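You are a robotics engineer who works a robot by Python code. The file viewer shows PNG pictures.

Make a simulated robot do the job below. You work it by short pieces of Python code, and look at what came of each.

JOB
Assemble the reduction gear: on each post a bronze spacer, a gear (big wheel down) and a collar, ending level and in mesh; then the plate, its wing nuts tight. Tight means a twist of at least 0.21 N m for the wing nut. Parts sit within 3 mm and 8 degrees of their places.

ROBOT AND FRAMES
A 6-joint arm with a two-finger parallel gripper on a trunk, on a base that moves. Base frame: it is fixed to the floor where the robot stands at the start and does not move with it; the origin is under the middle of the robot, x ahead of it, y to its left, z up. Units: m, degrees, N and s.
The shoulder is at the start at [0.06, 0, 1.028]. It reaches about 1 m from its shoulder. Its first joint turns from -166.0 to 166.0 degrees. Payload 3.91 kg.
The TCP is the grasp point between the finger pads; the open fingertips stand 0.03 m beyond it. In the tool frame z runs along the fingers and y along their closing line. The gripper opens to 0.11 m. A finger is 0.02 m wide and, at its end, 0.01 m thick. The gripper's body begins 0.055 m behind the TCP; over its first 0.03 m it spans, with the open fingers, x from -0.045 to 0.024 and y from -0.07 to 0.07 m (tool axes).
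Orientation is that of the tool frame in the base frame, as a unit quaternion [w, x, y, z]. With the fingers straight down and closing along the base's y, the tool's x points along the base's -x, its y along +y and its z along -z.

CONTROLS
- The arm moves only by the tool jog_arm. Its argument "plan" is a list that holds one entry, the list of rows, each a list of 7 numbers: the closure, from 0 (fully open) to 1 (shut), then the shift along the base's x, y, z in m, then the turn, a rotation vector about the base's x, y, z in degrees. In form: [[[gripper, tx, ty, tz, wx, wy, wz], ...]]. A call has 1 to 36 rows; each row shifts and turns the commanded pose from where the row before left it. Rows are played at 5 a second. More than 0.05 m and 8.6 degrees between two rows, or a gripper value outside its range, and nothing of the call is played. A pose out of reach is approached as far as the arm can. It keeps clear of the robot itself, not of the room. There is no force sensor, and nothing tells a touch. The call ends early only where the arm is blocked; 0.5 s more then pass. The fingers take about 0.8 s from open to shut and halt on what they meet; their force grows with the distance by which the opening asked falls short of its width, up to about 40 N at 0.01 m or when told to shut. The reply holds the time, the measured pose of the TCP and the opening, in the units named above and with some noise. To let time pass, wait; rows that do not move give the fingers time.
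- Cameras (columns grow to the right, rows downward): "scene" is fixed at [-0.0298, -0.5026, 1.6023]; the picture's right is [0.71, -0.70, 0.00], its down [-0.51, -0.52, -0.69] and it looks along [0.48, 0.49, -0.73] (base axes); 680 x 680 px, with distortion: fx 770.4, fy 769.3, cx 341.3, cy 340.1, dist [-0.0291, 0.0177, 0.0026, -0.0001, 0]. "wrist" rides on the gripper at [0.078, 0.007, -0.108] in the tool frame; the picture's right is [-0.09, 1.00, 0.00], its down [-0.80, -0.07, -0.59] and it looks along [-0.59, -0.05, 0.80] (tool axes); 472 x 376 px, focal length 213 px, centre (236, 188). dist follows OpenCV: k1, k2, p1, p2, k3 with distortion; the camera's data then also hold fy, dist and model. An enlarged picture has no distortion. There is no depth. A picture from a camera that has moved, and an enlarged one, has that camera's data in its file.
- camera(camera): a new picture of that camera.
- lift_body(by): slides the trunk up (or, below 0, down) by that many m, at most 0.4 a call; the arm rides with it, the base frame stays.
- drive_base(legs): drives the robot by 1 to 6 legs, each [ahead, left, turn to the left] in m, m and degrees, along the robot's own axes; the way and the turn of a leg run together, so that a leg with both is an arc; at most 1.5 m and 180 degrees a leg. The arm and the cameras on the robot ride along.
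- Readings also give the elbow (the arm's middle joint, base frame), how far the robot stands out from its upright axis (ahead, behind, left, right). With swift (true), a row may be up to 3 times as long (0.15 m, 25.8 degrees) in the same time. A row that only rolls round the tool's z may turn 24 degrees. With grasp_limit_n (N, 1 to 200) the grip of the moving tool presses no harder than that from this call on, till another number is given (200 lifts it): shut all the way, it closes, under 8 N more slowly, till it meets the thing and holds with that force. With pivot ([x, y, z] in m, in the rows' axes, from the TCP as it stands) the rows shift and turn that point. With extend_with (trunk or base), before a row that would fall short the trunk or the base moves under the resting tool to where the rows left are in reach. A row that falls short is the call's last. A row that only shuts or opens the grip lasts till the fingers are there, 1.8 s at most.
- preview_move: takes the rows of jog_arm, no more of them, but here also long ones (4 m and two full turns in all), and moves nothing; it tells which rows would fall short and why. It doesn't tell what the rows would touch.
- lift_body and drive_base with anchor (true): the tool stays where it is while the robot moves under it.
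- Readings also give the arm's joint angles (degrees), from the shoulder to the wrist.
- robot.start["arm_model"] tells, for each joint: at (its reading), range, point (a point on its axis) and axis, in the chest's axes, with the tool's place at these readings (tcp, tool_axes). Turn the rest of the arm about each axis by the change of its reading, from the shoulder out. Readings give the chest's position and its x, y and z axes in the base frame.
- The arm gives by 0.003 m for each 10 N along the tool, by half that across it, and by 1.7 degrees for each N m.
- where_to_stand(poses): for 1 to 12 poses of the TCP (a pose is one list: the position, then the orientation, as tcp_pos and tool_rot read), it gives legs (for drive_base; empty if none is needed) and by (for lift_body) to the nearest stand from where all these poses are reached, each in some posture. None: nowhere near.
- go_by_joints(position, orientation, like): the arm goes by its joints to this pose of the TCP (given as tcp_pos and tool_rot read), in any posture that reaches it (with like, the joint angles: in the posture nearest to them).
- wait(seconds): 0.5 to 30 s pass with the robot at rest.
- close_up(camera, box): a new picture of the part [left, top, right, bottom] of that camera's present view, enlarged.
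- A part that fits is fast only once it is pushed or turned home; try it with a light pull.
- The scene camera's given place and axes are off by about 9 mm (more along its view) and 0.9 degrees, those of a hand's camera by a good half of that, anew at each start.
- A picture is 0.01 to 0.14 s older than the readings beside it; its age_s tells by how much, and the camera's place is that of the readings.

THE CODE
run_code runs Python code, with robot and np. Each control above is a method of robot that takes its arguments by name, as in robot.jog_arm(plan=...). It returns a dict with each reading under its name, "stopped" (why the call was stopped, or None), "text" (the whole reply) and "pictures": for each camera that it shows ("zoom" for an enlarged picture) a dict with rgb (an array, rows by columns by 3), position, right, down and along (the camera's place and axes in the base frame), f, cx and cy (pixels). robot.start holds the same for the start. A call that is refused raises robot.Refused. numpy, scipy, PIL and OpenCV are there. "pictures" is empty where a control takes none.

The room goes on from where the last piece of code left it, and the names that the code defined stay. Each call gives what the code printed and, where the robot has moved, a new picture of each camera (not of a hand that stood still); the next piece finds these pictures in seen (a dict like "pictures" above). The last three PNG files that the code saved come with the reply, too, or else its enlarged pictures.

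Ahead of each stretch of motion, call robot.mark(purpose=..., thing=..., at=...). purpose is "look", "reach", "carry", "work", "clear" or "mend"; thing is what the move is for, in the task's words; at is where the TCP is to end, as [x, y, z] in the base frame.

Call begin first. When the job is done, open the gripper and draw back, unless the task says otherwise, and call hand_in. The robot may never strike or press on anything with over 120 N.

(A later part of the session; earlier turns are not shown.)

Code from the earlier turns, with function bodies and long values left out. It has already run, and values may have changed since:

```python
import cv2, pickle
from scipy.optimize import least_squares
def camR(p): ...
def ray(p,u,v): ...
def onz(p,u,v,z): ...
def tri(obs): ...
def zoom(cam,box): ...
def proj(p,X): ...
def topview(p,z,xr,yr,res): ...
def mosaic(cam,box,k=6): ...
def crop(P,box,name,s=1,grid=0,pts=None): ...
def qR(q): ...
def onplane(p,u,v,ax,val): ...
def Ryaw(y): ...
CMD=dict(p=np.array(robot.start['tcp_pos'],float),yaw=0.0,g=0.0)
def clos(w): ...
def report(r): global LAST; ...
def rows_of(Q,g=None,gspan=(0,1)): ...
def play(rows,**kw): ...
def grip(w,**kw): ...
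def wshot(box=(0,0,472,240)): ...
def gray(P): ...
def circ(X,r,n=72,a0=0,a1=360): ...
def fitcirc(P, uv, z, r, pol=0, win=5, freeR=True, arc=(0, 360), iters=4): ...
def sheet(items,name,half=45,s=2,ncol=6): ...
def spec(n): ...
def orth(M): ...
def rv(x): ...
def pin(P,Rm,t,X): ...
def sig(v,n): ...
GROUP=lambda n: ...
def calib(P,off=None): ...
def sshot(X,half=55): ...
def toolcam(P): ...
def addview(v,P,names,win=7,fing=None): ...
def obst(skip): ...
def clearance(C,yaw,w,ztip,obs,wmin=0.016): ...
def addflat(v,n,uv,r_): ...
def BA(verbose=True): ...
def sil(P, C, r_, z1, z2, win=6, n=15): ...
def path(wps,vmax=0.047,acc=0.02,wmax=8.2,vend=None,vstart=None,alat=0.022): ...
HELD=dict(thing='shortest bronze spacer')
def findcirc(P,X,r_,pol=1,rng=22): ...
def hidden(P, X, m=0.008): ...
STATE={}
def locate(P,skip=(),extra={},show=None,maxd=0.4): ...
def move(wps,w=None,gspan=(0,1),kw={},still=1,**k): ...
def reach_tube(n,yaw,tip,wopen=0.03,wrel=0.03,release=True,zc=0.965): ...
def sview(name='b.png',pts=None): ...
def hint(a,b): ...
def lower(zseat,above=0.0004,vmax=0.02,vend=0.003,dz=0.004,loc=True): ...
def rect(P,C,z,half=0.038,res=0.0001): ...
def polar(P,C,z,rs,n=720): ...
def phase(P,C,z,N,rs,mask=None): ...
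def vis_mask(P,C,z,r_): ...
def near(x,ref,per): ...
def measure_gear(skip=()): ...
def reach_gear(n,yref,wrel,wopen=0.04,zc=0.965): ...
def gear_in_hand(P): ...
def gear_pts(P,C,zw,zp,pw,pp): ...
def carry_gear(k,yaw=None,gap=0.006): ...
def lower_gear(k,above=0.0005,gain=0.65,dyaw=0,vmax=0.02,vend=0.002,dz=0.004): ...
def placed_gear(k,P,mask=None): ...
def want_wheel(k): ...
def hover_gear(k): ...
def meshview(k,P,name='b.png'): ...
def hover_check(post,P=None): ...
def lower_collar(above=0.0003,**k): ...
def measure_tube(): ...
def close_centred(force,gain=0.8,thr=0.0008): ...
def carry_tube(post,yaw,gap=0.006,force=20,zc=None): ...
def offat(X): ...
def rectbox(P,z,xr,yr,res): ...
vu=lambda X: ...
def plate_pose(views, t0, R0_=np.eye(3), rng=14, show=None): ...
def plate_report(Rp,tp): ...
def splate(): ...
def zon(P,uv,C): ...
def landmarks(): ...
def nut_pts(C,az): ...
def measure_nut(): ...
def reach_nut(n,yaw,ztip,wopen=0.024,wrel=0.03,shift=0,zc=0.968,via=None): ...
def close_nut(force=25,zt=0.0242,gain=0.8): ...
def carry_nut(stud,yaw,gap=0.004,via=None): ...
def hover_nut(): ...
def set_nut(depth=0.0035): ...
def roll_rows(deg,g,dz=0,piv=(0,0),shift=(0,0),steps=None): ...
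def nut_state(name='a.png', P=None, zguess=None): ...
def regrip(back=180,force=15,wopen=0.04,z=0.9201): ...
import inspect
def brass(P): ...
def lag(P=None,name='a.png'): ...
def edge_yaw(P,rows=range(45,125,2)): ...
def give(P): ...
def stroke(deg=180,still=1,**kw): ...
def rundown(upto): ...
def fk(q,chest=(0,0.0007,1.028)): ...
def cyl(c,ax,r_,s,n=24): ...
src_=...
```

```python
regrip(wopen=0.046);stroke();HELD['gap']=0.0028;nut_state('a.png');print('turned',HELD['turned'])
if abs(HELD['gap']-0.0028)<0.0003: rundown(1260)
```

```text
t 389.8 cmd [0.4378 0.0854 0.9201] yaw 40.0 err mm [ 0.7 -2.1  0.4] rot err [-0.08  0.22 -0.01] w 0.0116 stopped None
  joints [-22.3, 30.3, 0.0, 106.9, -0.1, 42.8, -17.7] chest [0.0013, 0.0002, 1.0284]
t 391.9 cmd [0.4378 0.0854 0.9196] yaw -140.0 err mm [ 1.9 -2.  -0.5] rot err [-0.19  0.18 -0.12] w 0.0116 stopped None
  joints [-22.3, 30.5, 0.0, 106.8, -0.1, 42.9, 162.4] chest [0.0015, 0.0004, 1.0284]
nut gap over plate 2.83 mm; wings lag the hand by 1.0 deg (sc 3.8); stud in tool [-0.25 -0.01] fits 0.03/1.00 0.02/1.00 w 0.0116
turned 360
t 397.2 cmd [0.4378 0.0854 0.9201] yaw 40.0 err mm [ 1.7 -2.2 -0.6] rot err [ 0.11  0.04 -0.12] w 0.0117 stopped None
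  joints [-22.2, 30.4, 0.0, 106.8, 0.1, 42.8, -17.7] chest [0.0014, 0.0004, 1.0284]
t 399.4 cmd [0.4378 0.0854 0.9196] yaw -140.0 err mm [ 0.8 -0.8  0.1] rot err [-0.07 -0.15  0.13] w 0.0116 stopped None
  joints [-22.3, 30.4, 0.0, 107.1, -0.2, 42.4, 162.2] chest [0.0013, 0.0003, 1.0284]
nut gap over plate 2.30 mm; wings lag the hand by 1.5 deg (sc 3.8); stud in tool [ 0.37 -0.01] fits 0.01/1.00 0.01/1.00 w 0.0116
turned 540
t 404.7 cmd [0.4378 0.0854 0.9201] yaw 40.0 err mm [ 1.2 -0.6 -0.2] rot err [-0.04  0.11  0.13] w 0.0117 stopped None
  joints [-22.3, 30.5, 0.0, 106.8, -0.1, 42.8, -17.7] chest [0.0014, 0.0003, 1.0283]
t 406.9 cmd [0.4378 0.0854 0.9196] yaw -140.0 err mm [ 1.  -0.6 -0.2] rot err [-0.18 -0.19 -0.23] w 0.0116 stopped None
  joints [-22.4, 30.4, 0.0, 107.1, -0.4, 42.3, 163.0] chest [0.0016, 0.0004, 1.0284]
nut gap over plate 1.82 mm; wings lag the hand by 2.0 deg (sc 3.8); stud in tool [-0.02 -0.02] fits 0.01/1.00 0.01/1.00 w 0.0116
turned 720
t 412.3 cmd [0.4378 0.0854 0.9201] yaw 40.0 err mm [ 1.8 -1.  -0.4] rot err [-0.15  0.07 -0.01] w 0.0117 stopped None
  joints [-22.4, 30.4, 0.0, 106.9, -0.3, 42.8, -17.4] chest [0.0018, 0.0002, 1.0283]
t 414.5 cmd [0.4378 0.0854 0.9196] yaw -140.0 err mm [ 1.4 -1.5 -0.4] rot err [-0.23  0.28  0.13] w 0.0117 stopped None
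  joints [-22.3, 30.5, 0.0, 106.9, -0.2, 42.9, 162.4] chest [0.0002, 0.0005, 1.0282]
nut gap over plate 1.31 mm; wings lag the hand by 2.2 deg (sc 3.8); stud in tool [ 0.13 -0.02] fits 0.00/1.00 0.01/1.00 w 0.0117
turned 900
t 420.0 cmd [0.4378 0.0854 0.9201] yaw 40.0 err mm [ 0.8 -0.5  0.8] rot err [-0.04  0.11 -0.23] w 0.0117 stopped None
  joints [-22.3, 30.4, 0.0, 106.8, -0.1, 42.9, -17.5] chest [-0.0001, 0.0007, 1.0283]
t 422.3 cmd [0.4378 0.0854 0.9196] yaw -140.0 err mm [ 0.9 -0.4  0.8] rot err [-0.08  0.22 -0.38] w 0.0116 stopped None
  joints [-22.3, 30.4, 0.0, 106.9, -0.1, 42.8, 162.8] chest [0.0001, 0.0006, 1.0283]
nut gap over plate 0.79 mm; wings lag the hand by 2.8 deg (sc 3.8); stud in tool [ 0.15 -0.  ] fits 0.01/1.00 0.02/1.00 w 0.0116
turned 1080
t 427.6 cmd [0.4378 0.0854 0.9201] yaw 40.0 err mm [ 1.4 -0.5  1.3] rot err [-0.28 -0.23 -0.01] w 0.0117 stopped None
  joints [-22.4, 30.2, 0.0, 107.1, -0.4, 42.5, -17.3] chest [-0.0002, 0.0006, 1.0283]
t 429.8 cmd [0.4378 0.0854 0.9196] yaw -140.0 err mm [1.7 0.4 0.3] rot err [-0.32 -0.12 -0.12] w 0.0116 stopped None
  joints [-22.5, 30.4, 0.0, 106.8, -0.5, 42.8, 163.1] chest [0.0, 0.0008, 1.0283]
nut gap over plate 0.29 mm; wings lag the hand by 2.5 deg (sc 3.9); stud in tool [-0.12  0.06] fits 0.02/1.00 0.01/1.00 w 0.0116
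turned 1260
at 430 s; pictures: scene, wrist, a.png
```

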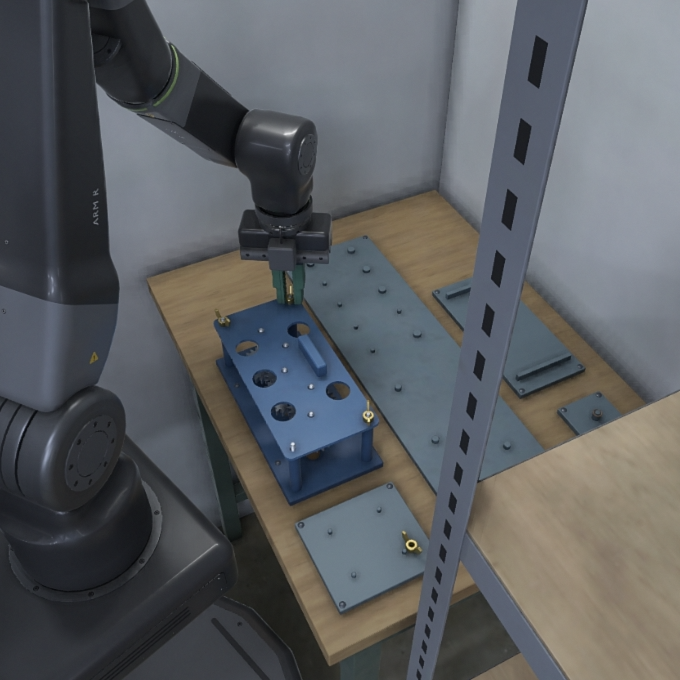

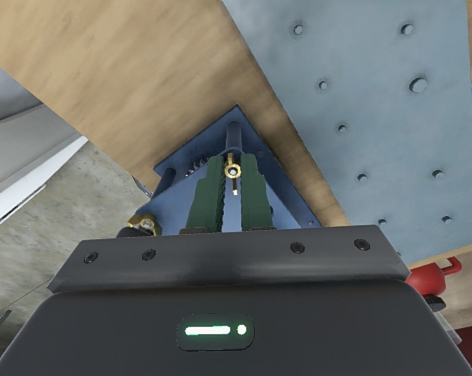

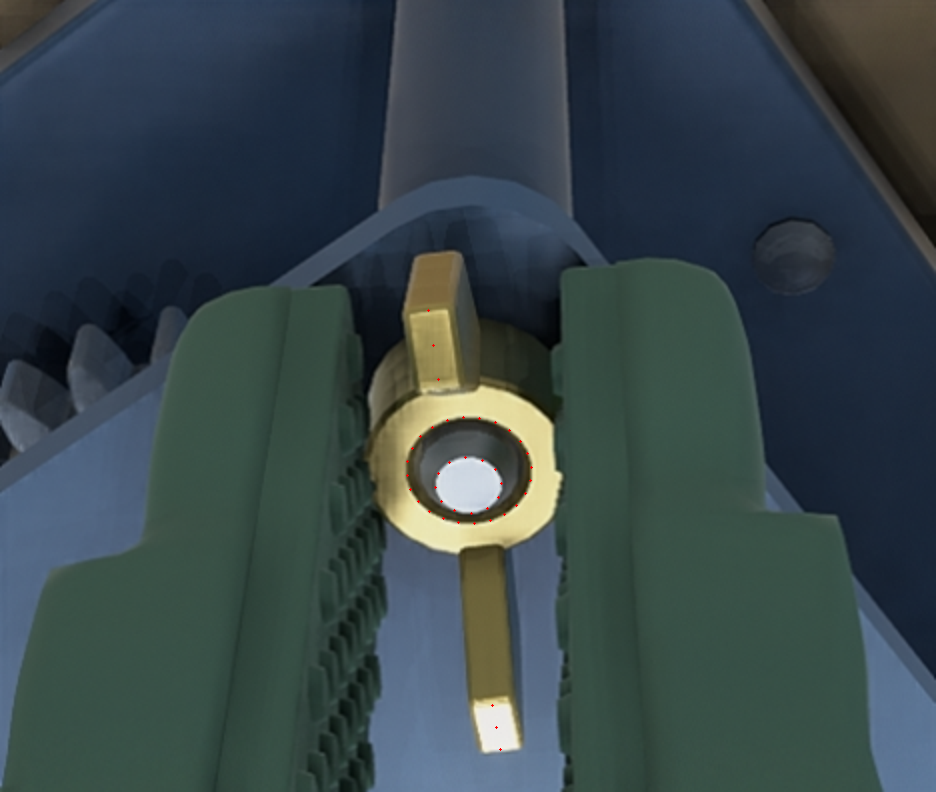

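```python
regrip();stroke();HELD['gap']=-0.0001;nut_state('b.png');print('turned',HELD['turned'])
if 4<HELD['rel']<20:
    regrip(back=180,force=12)
    stroke(175);P=lag();print('turned',HELD['turned']);HELD['gap']=-0.0003;nut_state(None,P)
```

```text
t 435.3 cmd [0.4378 0.0854 0.9201] yaw 40.0 err mm [ 1.8 -2.   1. ] rot err [-0.04  0.11 -0.38] w 0.0117 stopped None
  joints [-22.2, 30.4, 0.0, 106.9, 0.1, 42.8, -17.8] chest [-0.0002, 0.0007, 1.0283]
t 437.6 cmd [0.4378 0.0854 0.9196] yaw -140.0 err mm [ 1.3 -1.2  0.1] rot err [-0.19  0.18 -0.12] w 0.0116 stopped None
  joints [-22.4, 30.5, 0.0, 106.8, -0.3, 42.7, 162.8] chest [-0.0001, 0.0009, 1.0283]
nut gap over plate -0.19 mm; wings lag the hand by 2.8 deg (sc 3.8); stud in tool [-0.61 -0.02] fits 0.02/1.00 0.02/1.00 w 0.0116
turned 1440
at 438 s; pictures: scene, wrist, b.png
```

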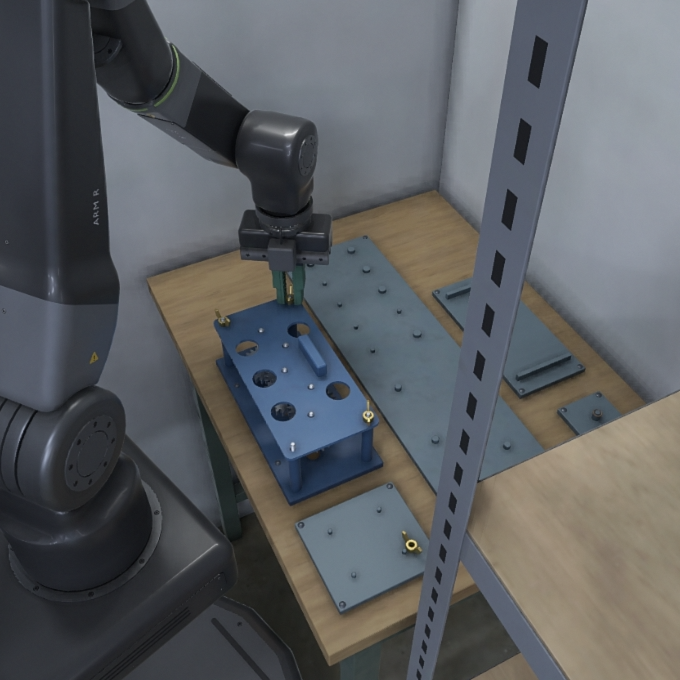

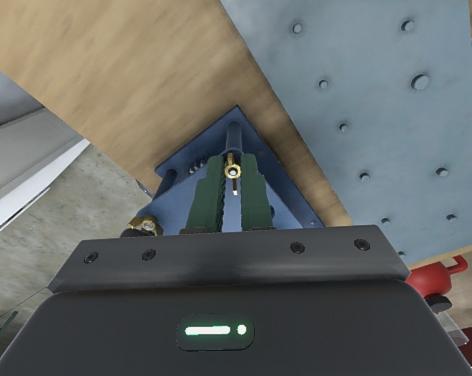

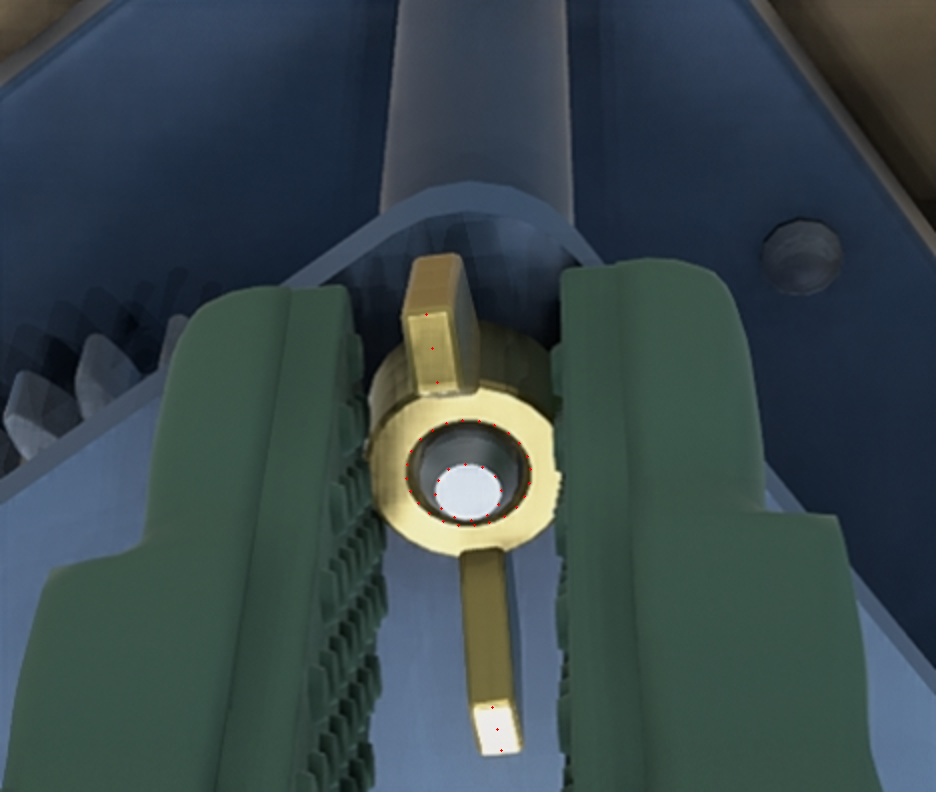

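```python
regrip(back=176,force=12)
stroke(176);P=lag();print('turned',HELD['turned']);HELD['gap']=-0.0003;nut_state(None,P)
```

```text
t 443.1 cmd [0.4378 0.0854 0.9201] yaw 36.0 err mm [ 1.2 -0.3  1.1] rot err [-0.04 -0.25  0.  ] w 0.0118 stopped None
  joints [-22.3, 30.2, 0.0, 107.0, -0.2, 42.5, -13.6] chest [0.0, 0.0008, 1.0283]
t 445.7 cmd [0.4378 0.0854 0.9196] yaw -140.0 err mm [ 1.1 -0.2  1.2] rot err [-0.15  0.07 -0.01] w 0.0133 stopped None
  joints [-22.4, 30.5, 0.0, 106.8, -0.2, 42.9, 162.5] chest [0.0003, 0.0002, 1.0287]
wings lag 27.8 (sc 0.91) w 0.0133
turned 1616
nut gap over plate -0.33 mm; wings lag the hand by 28.8 deg (sc 2.4); stud in tool [0.25 0.17] fits 0.02/1.00 0.00/1.00 w 0.0133
at 446 s; pictures: scene, wrist, a.png
```

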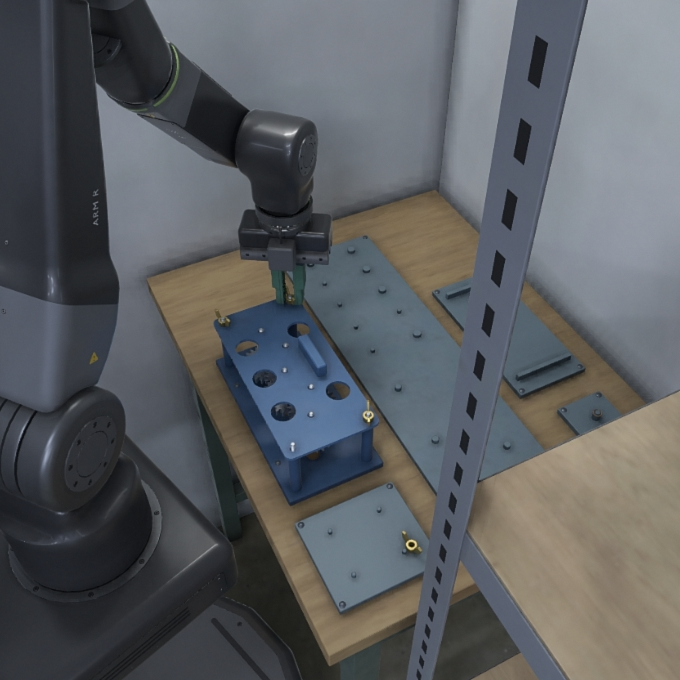

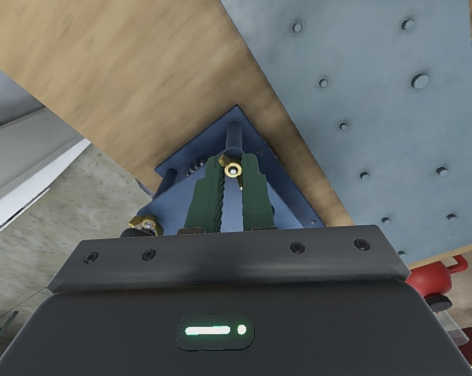

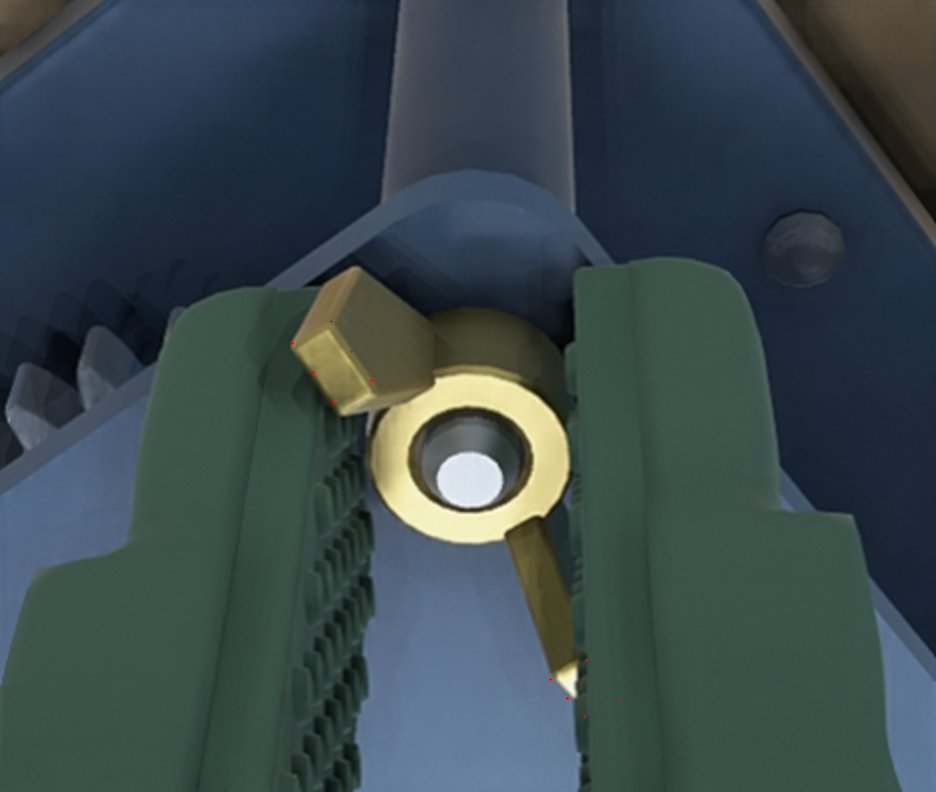

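```python
P=locate(calib(wshot((0,0,472,245))),skip=['B'],maxd=0.5);give(P)
crop(P,[0,0,*P['rgb'].shape[1::-1]],'a.png',s=0.5,pts=proj(P,np.concatenate([circ(v[0],v[1],16) for v in landmarks().values() if (v[0]-P['position'])@P['along']>0.02])))
PB0=P
```

```text
located with {}
  true-cmd mm [ 1.07 -0.19  1.19] sd [0.7 0.7 0.7] rot [-0.21  0.1   0.11]
reading-cmd [-0.21  0.1   0.11] true-cmd [-0.21  0.1   0.11]
at 446 s; pictures: a.png
```

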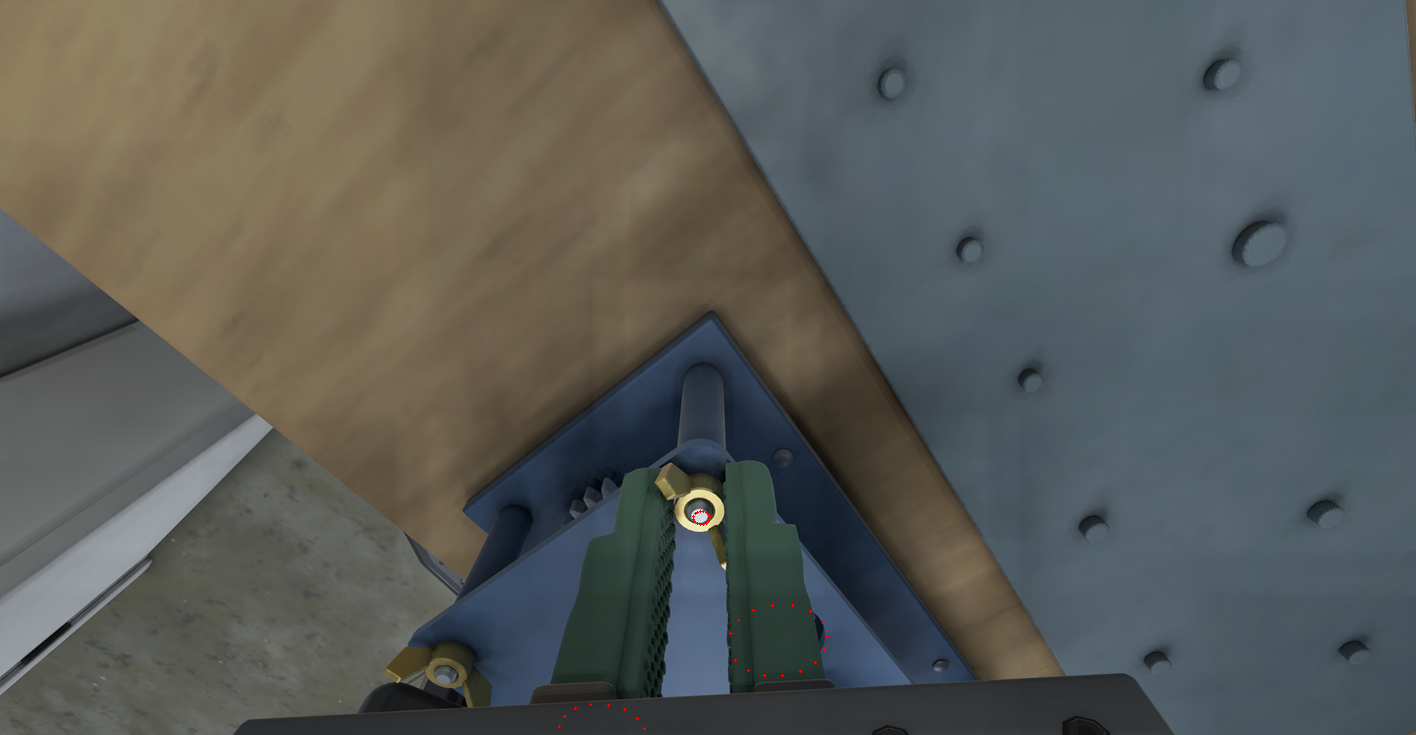

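```python
robot.mark(purpose='clear',thing='wing nut',at=[0.4387,0.0842,0.96])
grip(0.034)
PB1=calib(wshot((0,0,472,245)));PB0c=calib(dict(PB0))
def relpose(P0,P1,feats):
    G0=cv2.cvtColor(P0['rgb'],cv2.COLOR_RGB2GRAY).astype('float32');G1=cv2.cvtColor(P1['rgb'],cv2.COLOR_RGB2GRAY).astype('float32');A=[];B=[]
    for (u,v,z) in feats:
        u=int(u);v=int(v);t=G0[v-40:v+40,u-40:u+40];s=G1[max(v-80,0):v+80,u-80:u+80];m=cv2.matchTemplate(s,t,cv2.TM_CCOEFF_NORMED);j,i=np.unravel_index(m.argmax(),m.shape)
        sub=lambda a,b,c:0.5*(a-c)/(a-2*b+c)
        u1=u-80+i+40+sub(*m[j,i-1:i+2]);v1=max(v-80,0)+j+40+sub(*m[j-1:j+2,i])
        o,d=ray(P0,u,v);A.append(o+d*(z-o[2])/d[2]);B.append((u1,v1))
    def f(x):
        Q=dict(P1);Rm=rv(x[:3]);c=P1['p'];Q.update(position=c+x[3:]+Rm@(P1['position']-c),right=Rm@P1['right'],down=Rm@P1['down'],along=Rm@P1['along'])
        return np.r_[(proj(Q,np.array(A))-B).ravel(),x[:2]/np.radians(0.3),x[5]/0.002]
    o=least_squares(f,np.zeros(6),x_scale=1e-3);print('hand moved: rot deg',np.round(np.degrees(o.x[:3]),2),'mm',np.round(o.x[3:]*1e3,2),'rms %.2f'%np.std(o.fun))
relpose(PB0c,PB1,[(2*u,2*v,z) for u,v,z in [(892,83,.812),(1222,74,.812),(970,250,.812),(1260,244,.812),(1030,380,.812),(1094,528,.812),(1325,513,.812),(711,316,.809),(783,457,.809),(445,673,.897)]])
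HELD['gap']=-0.0003;nut_state('a.png')
```

```text
t 446.9 cmd [0.4378 0.0854 0.9196] yaw -140.0 err mm [-0.6 -0.1 -0.5] rot err [-0.15  0.07 -0.01] w 0.0341 stopped None
  joints [-22.4, 30.5, 0.0, 106.9, -0.2, 42.7, 162.5] chest [0.0005, 0.0006, 1.0287]
Traceback (most recent call last):
  File "code130", line 15, in <module>
    relpose(PB0c,PB1,[(2*u,2*v,z) for u,v,z in [(892,83,.812),(1222,74,.812),(970,250,.812),(1260,244,.812),(1030,380,.812),(1094,528,.812),(1325,513,.812),(711,316,.809),(783,457,.809),(445,673,.897)]])
    ~~~~~~~^^^^^^^^^^^^^^^^^^^^^^^^^^^^^^^^^^^^^^^^^^^^^^^^^^^^^^^^^^^^^^^^^^^^^^^^^^^^^^^^^^^^^^^^^^^^^^^^^^^^^^^^^^^^^^^^^^^^^^^^^^^^^^^^^^^^^^^^^^^^^^^^^^^^^^^^^^^^^^^^^^^^^^^^^^^^^^^^^^^^^^^^^^^^^^^^
  File "code130", line 9, in relpose
    u1=u-80+i+40+sub(*m[j,i-1:i+2]);v1=max(v-80,0)+j+40+sub(*m[j-1:j+2,i])
                                                        ~~~^^^^^^^^^^^^^^^
TypeError: relpose.<locals>.<lambda>() missing 1 required positional argument: 'c'
at 447 s; pictures: scene, wrist, 3515_zoom.png, 3516_zoom.png, 3517_zoom.png
```

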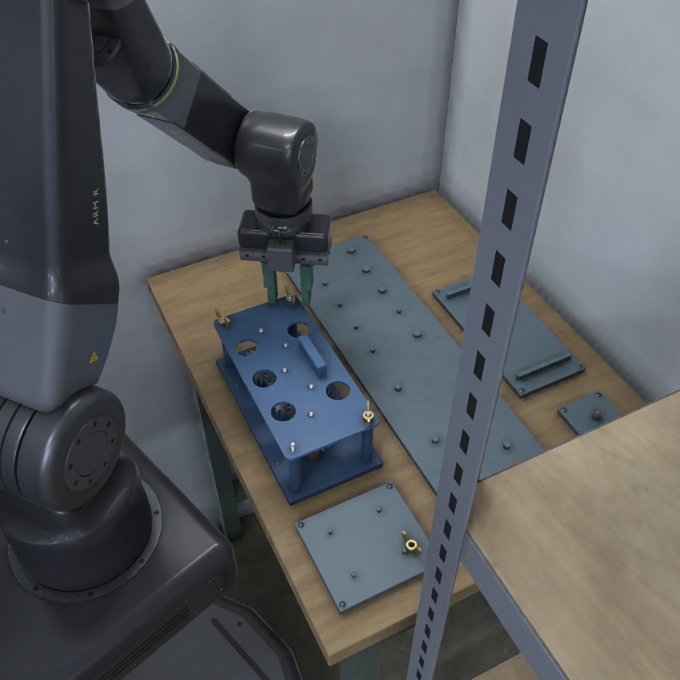

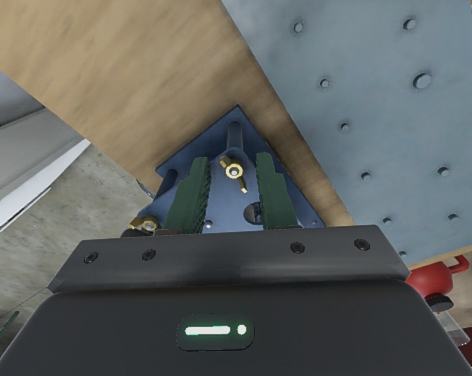

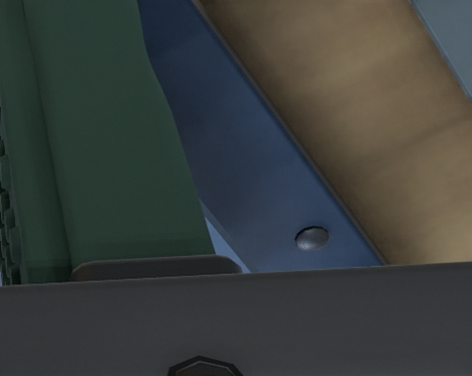

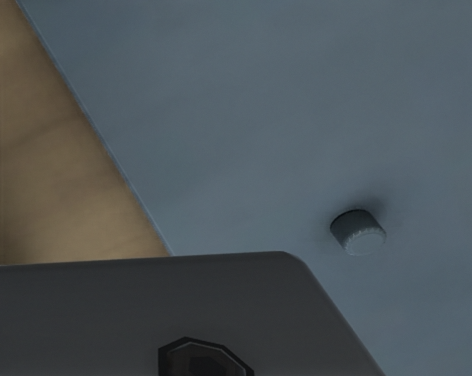

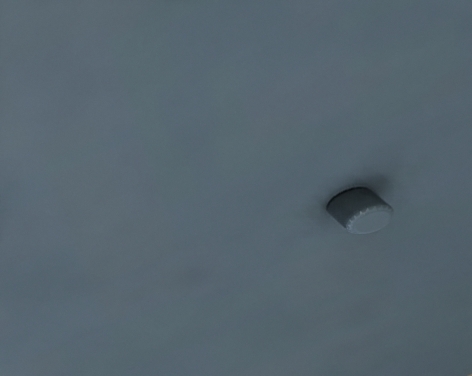

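```python
relpose(PB0c,PB1,[(2*u,2*v,z) for u,v,z in [(892,83,.812),(1222,74,.812),(970,250,.812),(1260,244,.812),(1030,380,.812),(1094,528,.812),(1325,513,.812),(711,316,.809),(445,673,.897)]])
HELD['gap']=-0.0003;nut_state('a.png')
```

```text
hand moved: rot deg [-0.01  0.03 -0.13] mm [-0.32  0.69 -1.16] rms 0.16
nut gap over plate -0.36 mm; wings lag the hand by 28.5 deg (sc 3.6); stud in tool [-0.71  0.82] fits 0.01/1.00 0.00/1.00 w 0.0341
at 447 s; pictures: a.png
```

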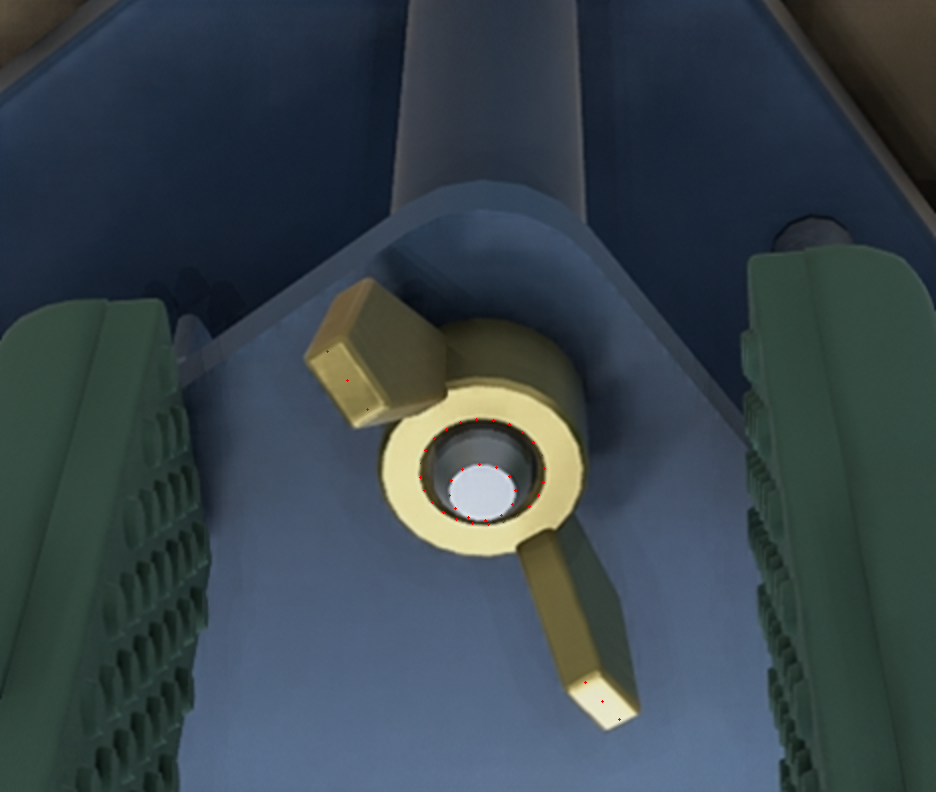

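```python
STATE['nuts']=['C','A','B']
P=reach_nut('w2',-95,0.8174,wrel=None,wopen=0.02)
```

```text
t 451.5 cmd [ 0.3187 -0.2489  0.8468] yaw -95.0 err mm [-0.1  0.1  0.1] rot err [ 0.32 -0.01  0.06] w 0.0207 stopped None
  joints [33.6, 38.7, 0.0, 113.5, 0.5, 27.9, 61.0] chest [0.0, -0.0011, 1.0281]
located with {'t4': [-0.0, -0.4], 'n3': [0.2, 0.8]}
  true-cmd mm [ 0.03 -0.8   0.21] sd [0.23 0.26 0.29] rot [ 0.32 -0.04  0.07]
seen [ 0.3191 -0.2497  0.8162] map [ 0.3196 -0.2501  0.8162] r 3.32 res 0.01 sc 0.52 in tool mm [-0.11  0.39 30.81]
at 452 s; pictures: scene, wrist, a.png
```

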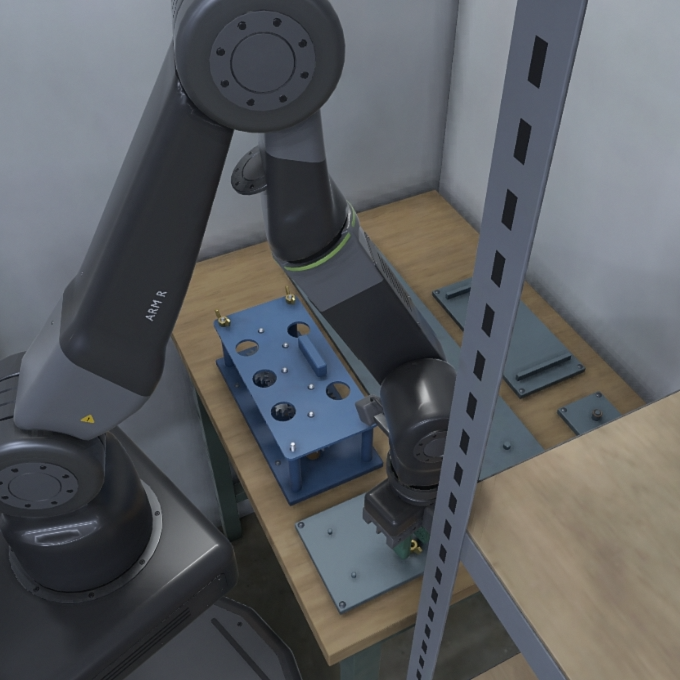

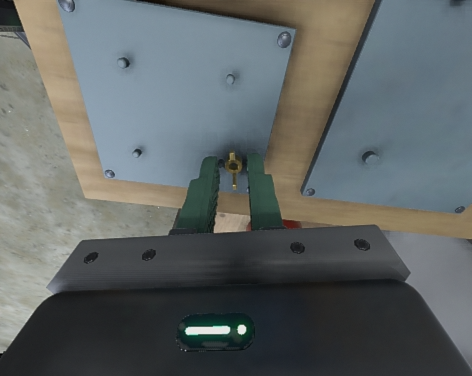

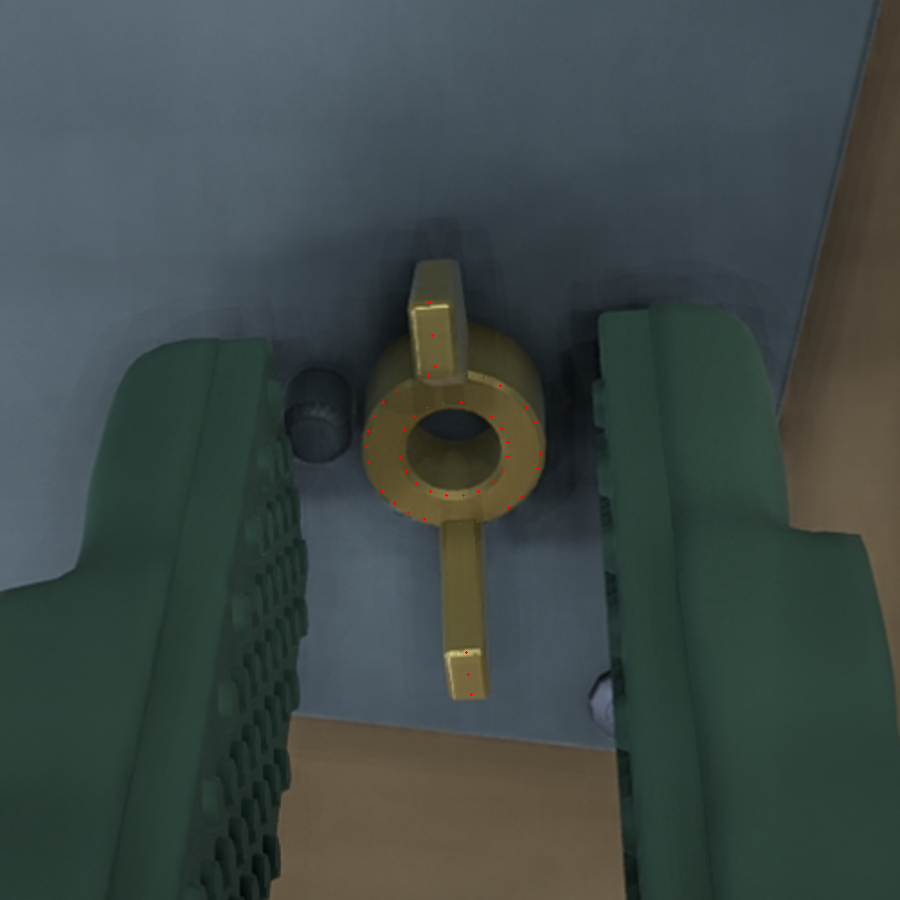

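```python
T0=HELD['tool'].copy();Pw0=P
d=Ryaw(CMD['yaw'])@np.array([0,0.0003,-0.001])
play([[1.0,float(d[0]),float(d[1]),float(d[2]),0,0,0]]+[[1.0,0,0,0,0,0,0]]*4,grasp_limit_n=25)
P=locate(calib(wshot((0,0,472,245))),skip=['w2'])
Y=np.array([0.3192,-0.2498,0.8162]);Yt=P['R'].T@(Y-P['p']);print('map in tool',Yt*1e3)
Yt[1]=0;HELD['tool']=Yt
crop(P,[1150,750,1650,1250],'a.png',s=1.8,pts=proj(P,nut_pts(P['p']+P['R']@Yt,CMD['yaw'])))
Q=sshot(Y,30);crop(Q,[0,0,360,360],'b.png',s=2.5,pts=proj(Q,nut_pts(P['p']+P['R']@Yt,CMD['yaw'])))
```

```text
t 453.4 cmd [ 0.319  -0.249   0.8478] yaw -95.0 err mm [0.8 0.3 1.4] rot err [ 0.15 -0.17  0.06] w 0.0024 stopped None
  joints [33.6, 38.5, 0.0, 113.6, 0.5, 27.8, 61.0] chest [0.0001, -0.0011, 1.0281]
located with {'t4': [-3.6, -0.9], 'n1': [1.4, 0.5], 'n3': [-0.1, 0.2]}
  true-cmd mm [ 0.35 -0.24  0.44] sd [0.21 0.15 0.31] rot [ 0.18 -0.16  0.05]
map in tool [-0.7155 -0.1516 32.0341]
at 453 s; pictures: scene, wrist, a.png, b.png
```

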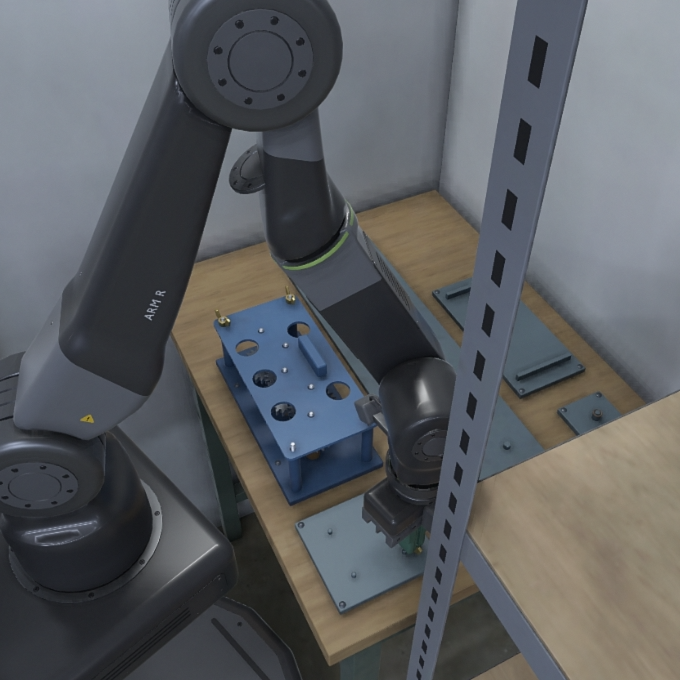

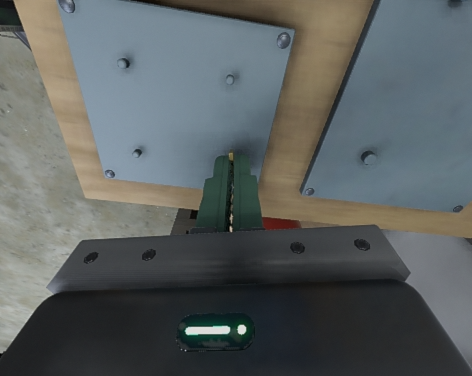

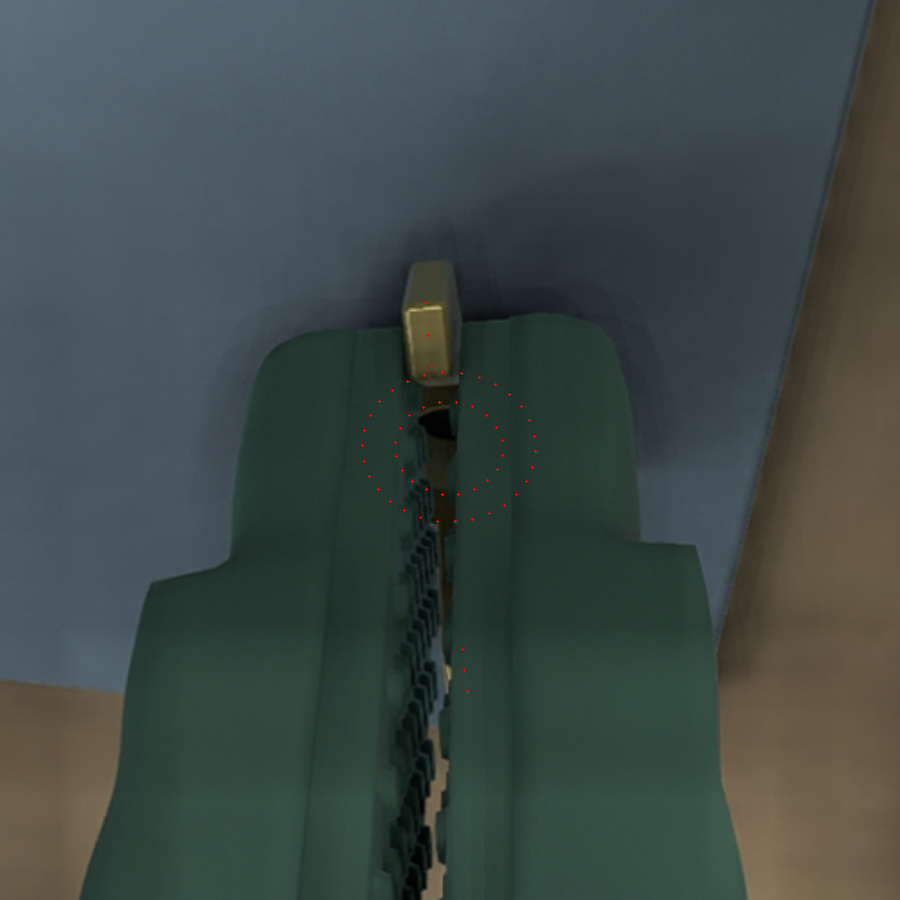

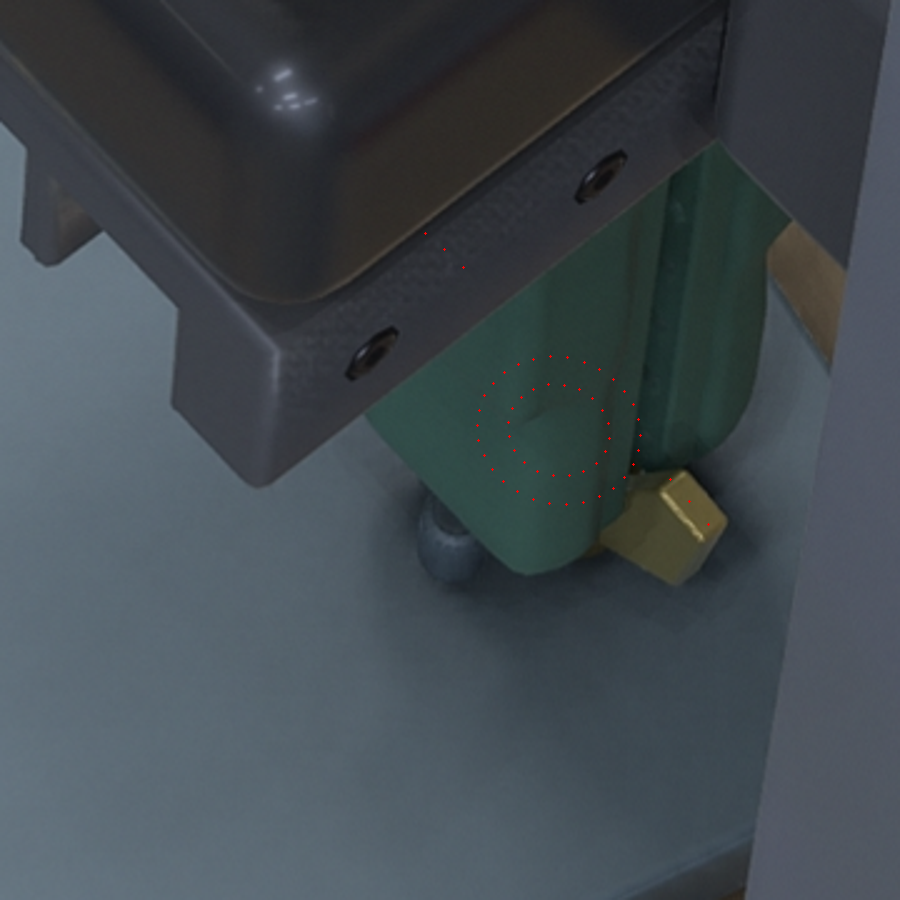

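```python
HELD['tool']=np.array([-0.0007,0,0.0320])
P=carry_nut('D',15)
```

```text
t 459.0 cmd [ 0.2779 -0.0987  0.9405] yaw 15.0 err mm [ 0.2 -1.1  0.6] rot err [-0.13  0.1   0.06] w 0.0024 stopped None
  joints [8.6, 12.5, 0.0, 128.8, -0.2, 38.8, -23.4] chest [0.0002, -0.0001, 1.0288]
located with {'t4': [0.5, -0.1], 'n1': [-0.1, 0.9], 'n4': [-0.6, -0.1], 'o3': [0.0, 0.0], 'o4': [0.1, -0.0]}
  true-cmd mm [ 0.38 -0.55  1.12] sd [0.21 0.23 0.24] rot [-0.15  0.11 -0.02]
in hand now [ 0.72 -0.02 32.  ] was [-0.7  0.  32. ] res 0.49 sc 0.29
stud tip - nut bottom mm [ 0.6  -0.55 -4.52] e [-0.52  0.65  0.52]
at 459 s; pictures: scene, wrist, a.png, b.png
```

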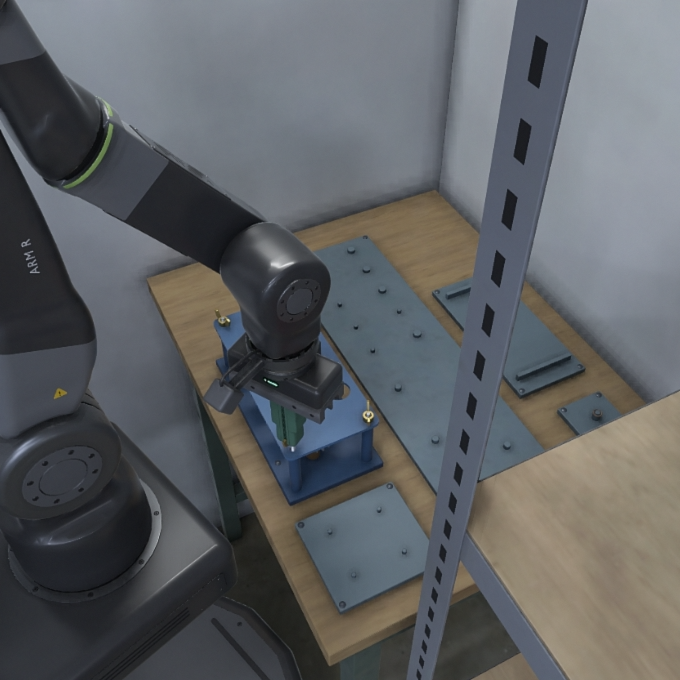

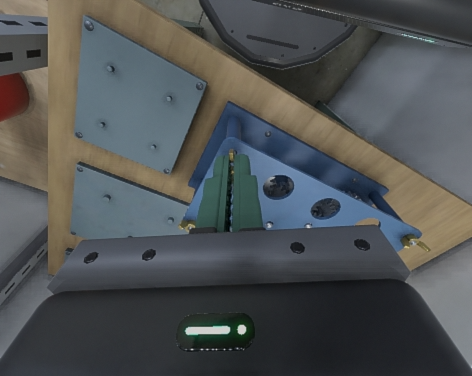

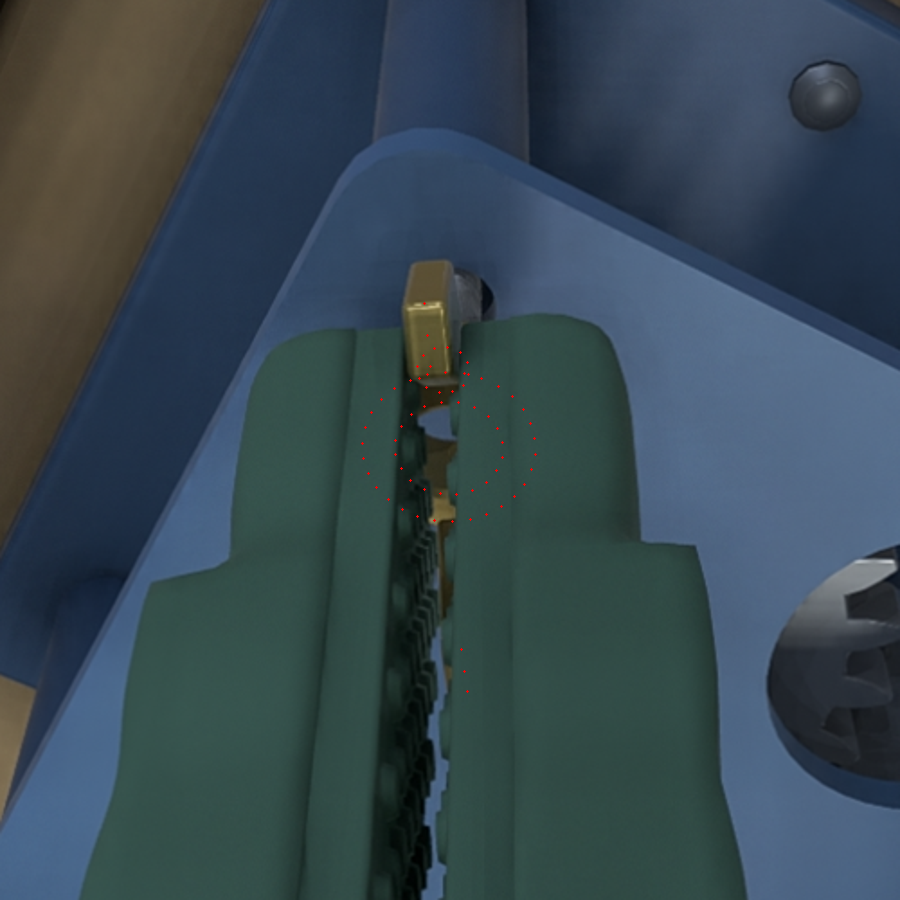

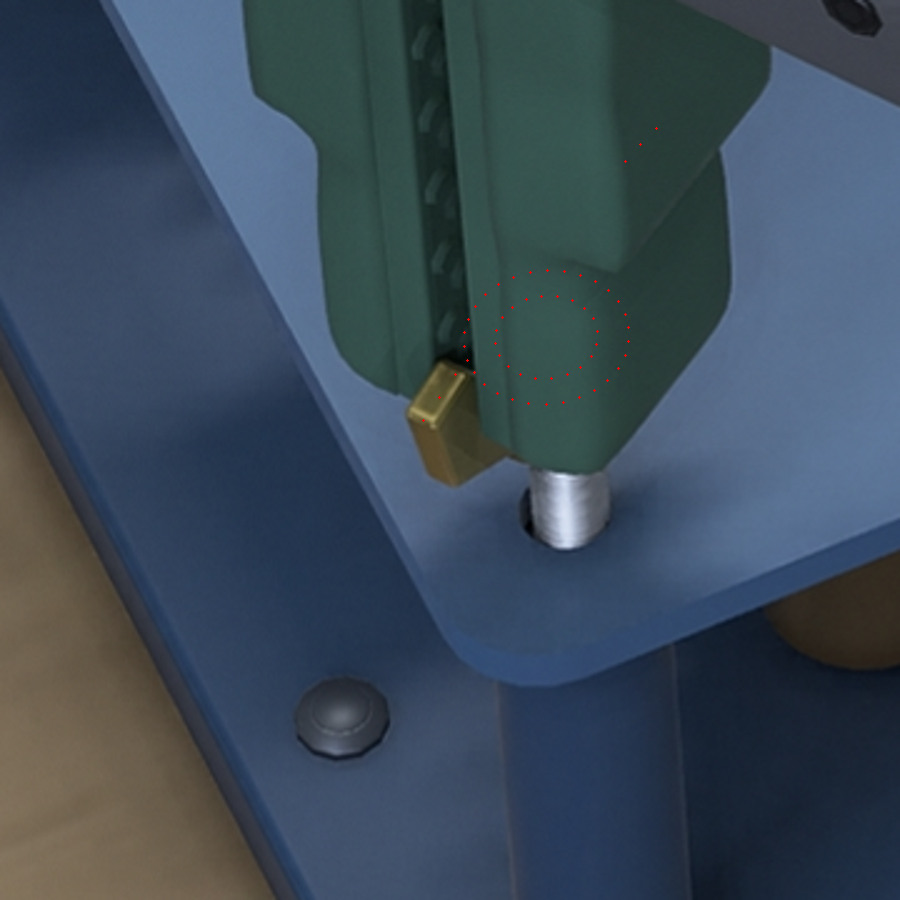

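```python
P=set_nut(depth=0.0076)
```

```text
t 460.7 cmd [ 0.2783 -0.099   0.9284] yaw 15.0 err mm [-0.5 -0.6  3.3] rot err [-0.24  0.08  0.06] w 0.0024 stopped None
  joints [8.6, 14.5, 0.0, 129.4, -0.4, 36.1, -23.3] chest [0.001, -0.0013, 1.0295]
located with {'t4': [1.6, -0.6], 'n1': [0.2, 0.6], 'n3': [0.2, -0.9], 'n4': [-0.6, 0.5], 'o4': [-0.3, 0.2]}
  true-cmd mm [ 0.12 -1.    3.35] sd [0.25 0.23 0.26] rot [-0.22  0.08 -0.06]
in hand now [ 0.73  0.21 32.  ] was [-0.7  0.  32. ] res 0.52 sc 0.32
stud tip - nut bottom mm [0.44 0.25 5.37] e [-0.78  0.2   2.75]
at 461 s; pictures: scene, wrist, a.png, b.png
```

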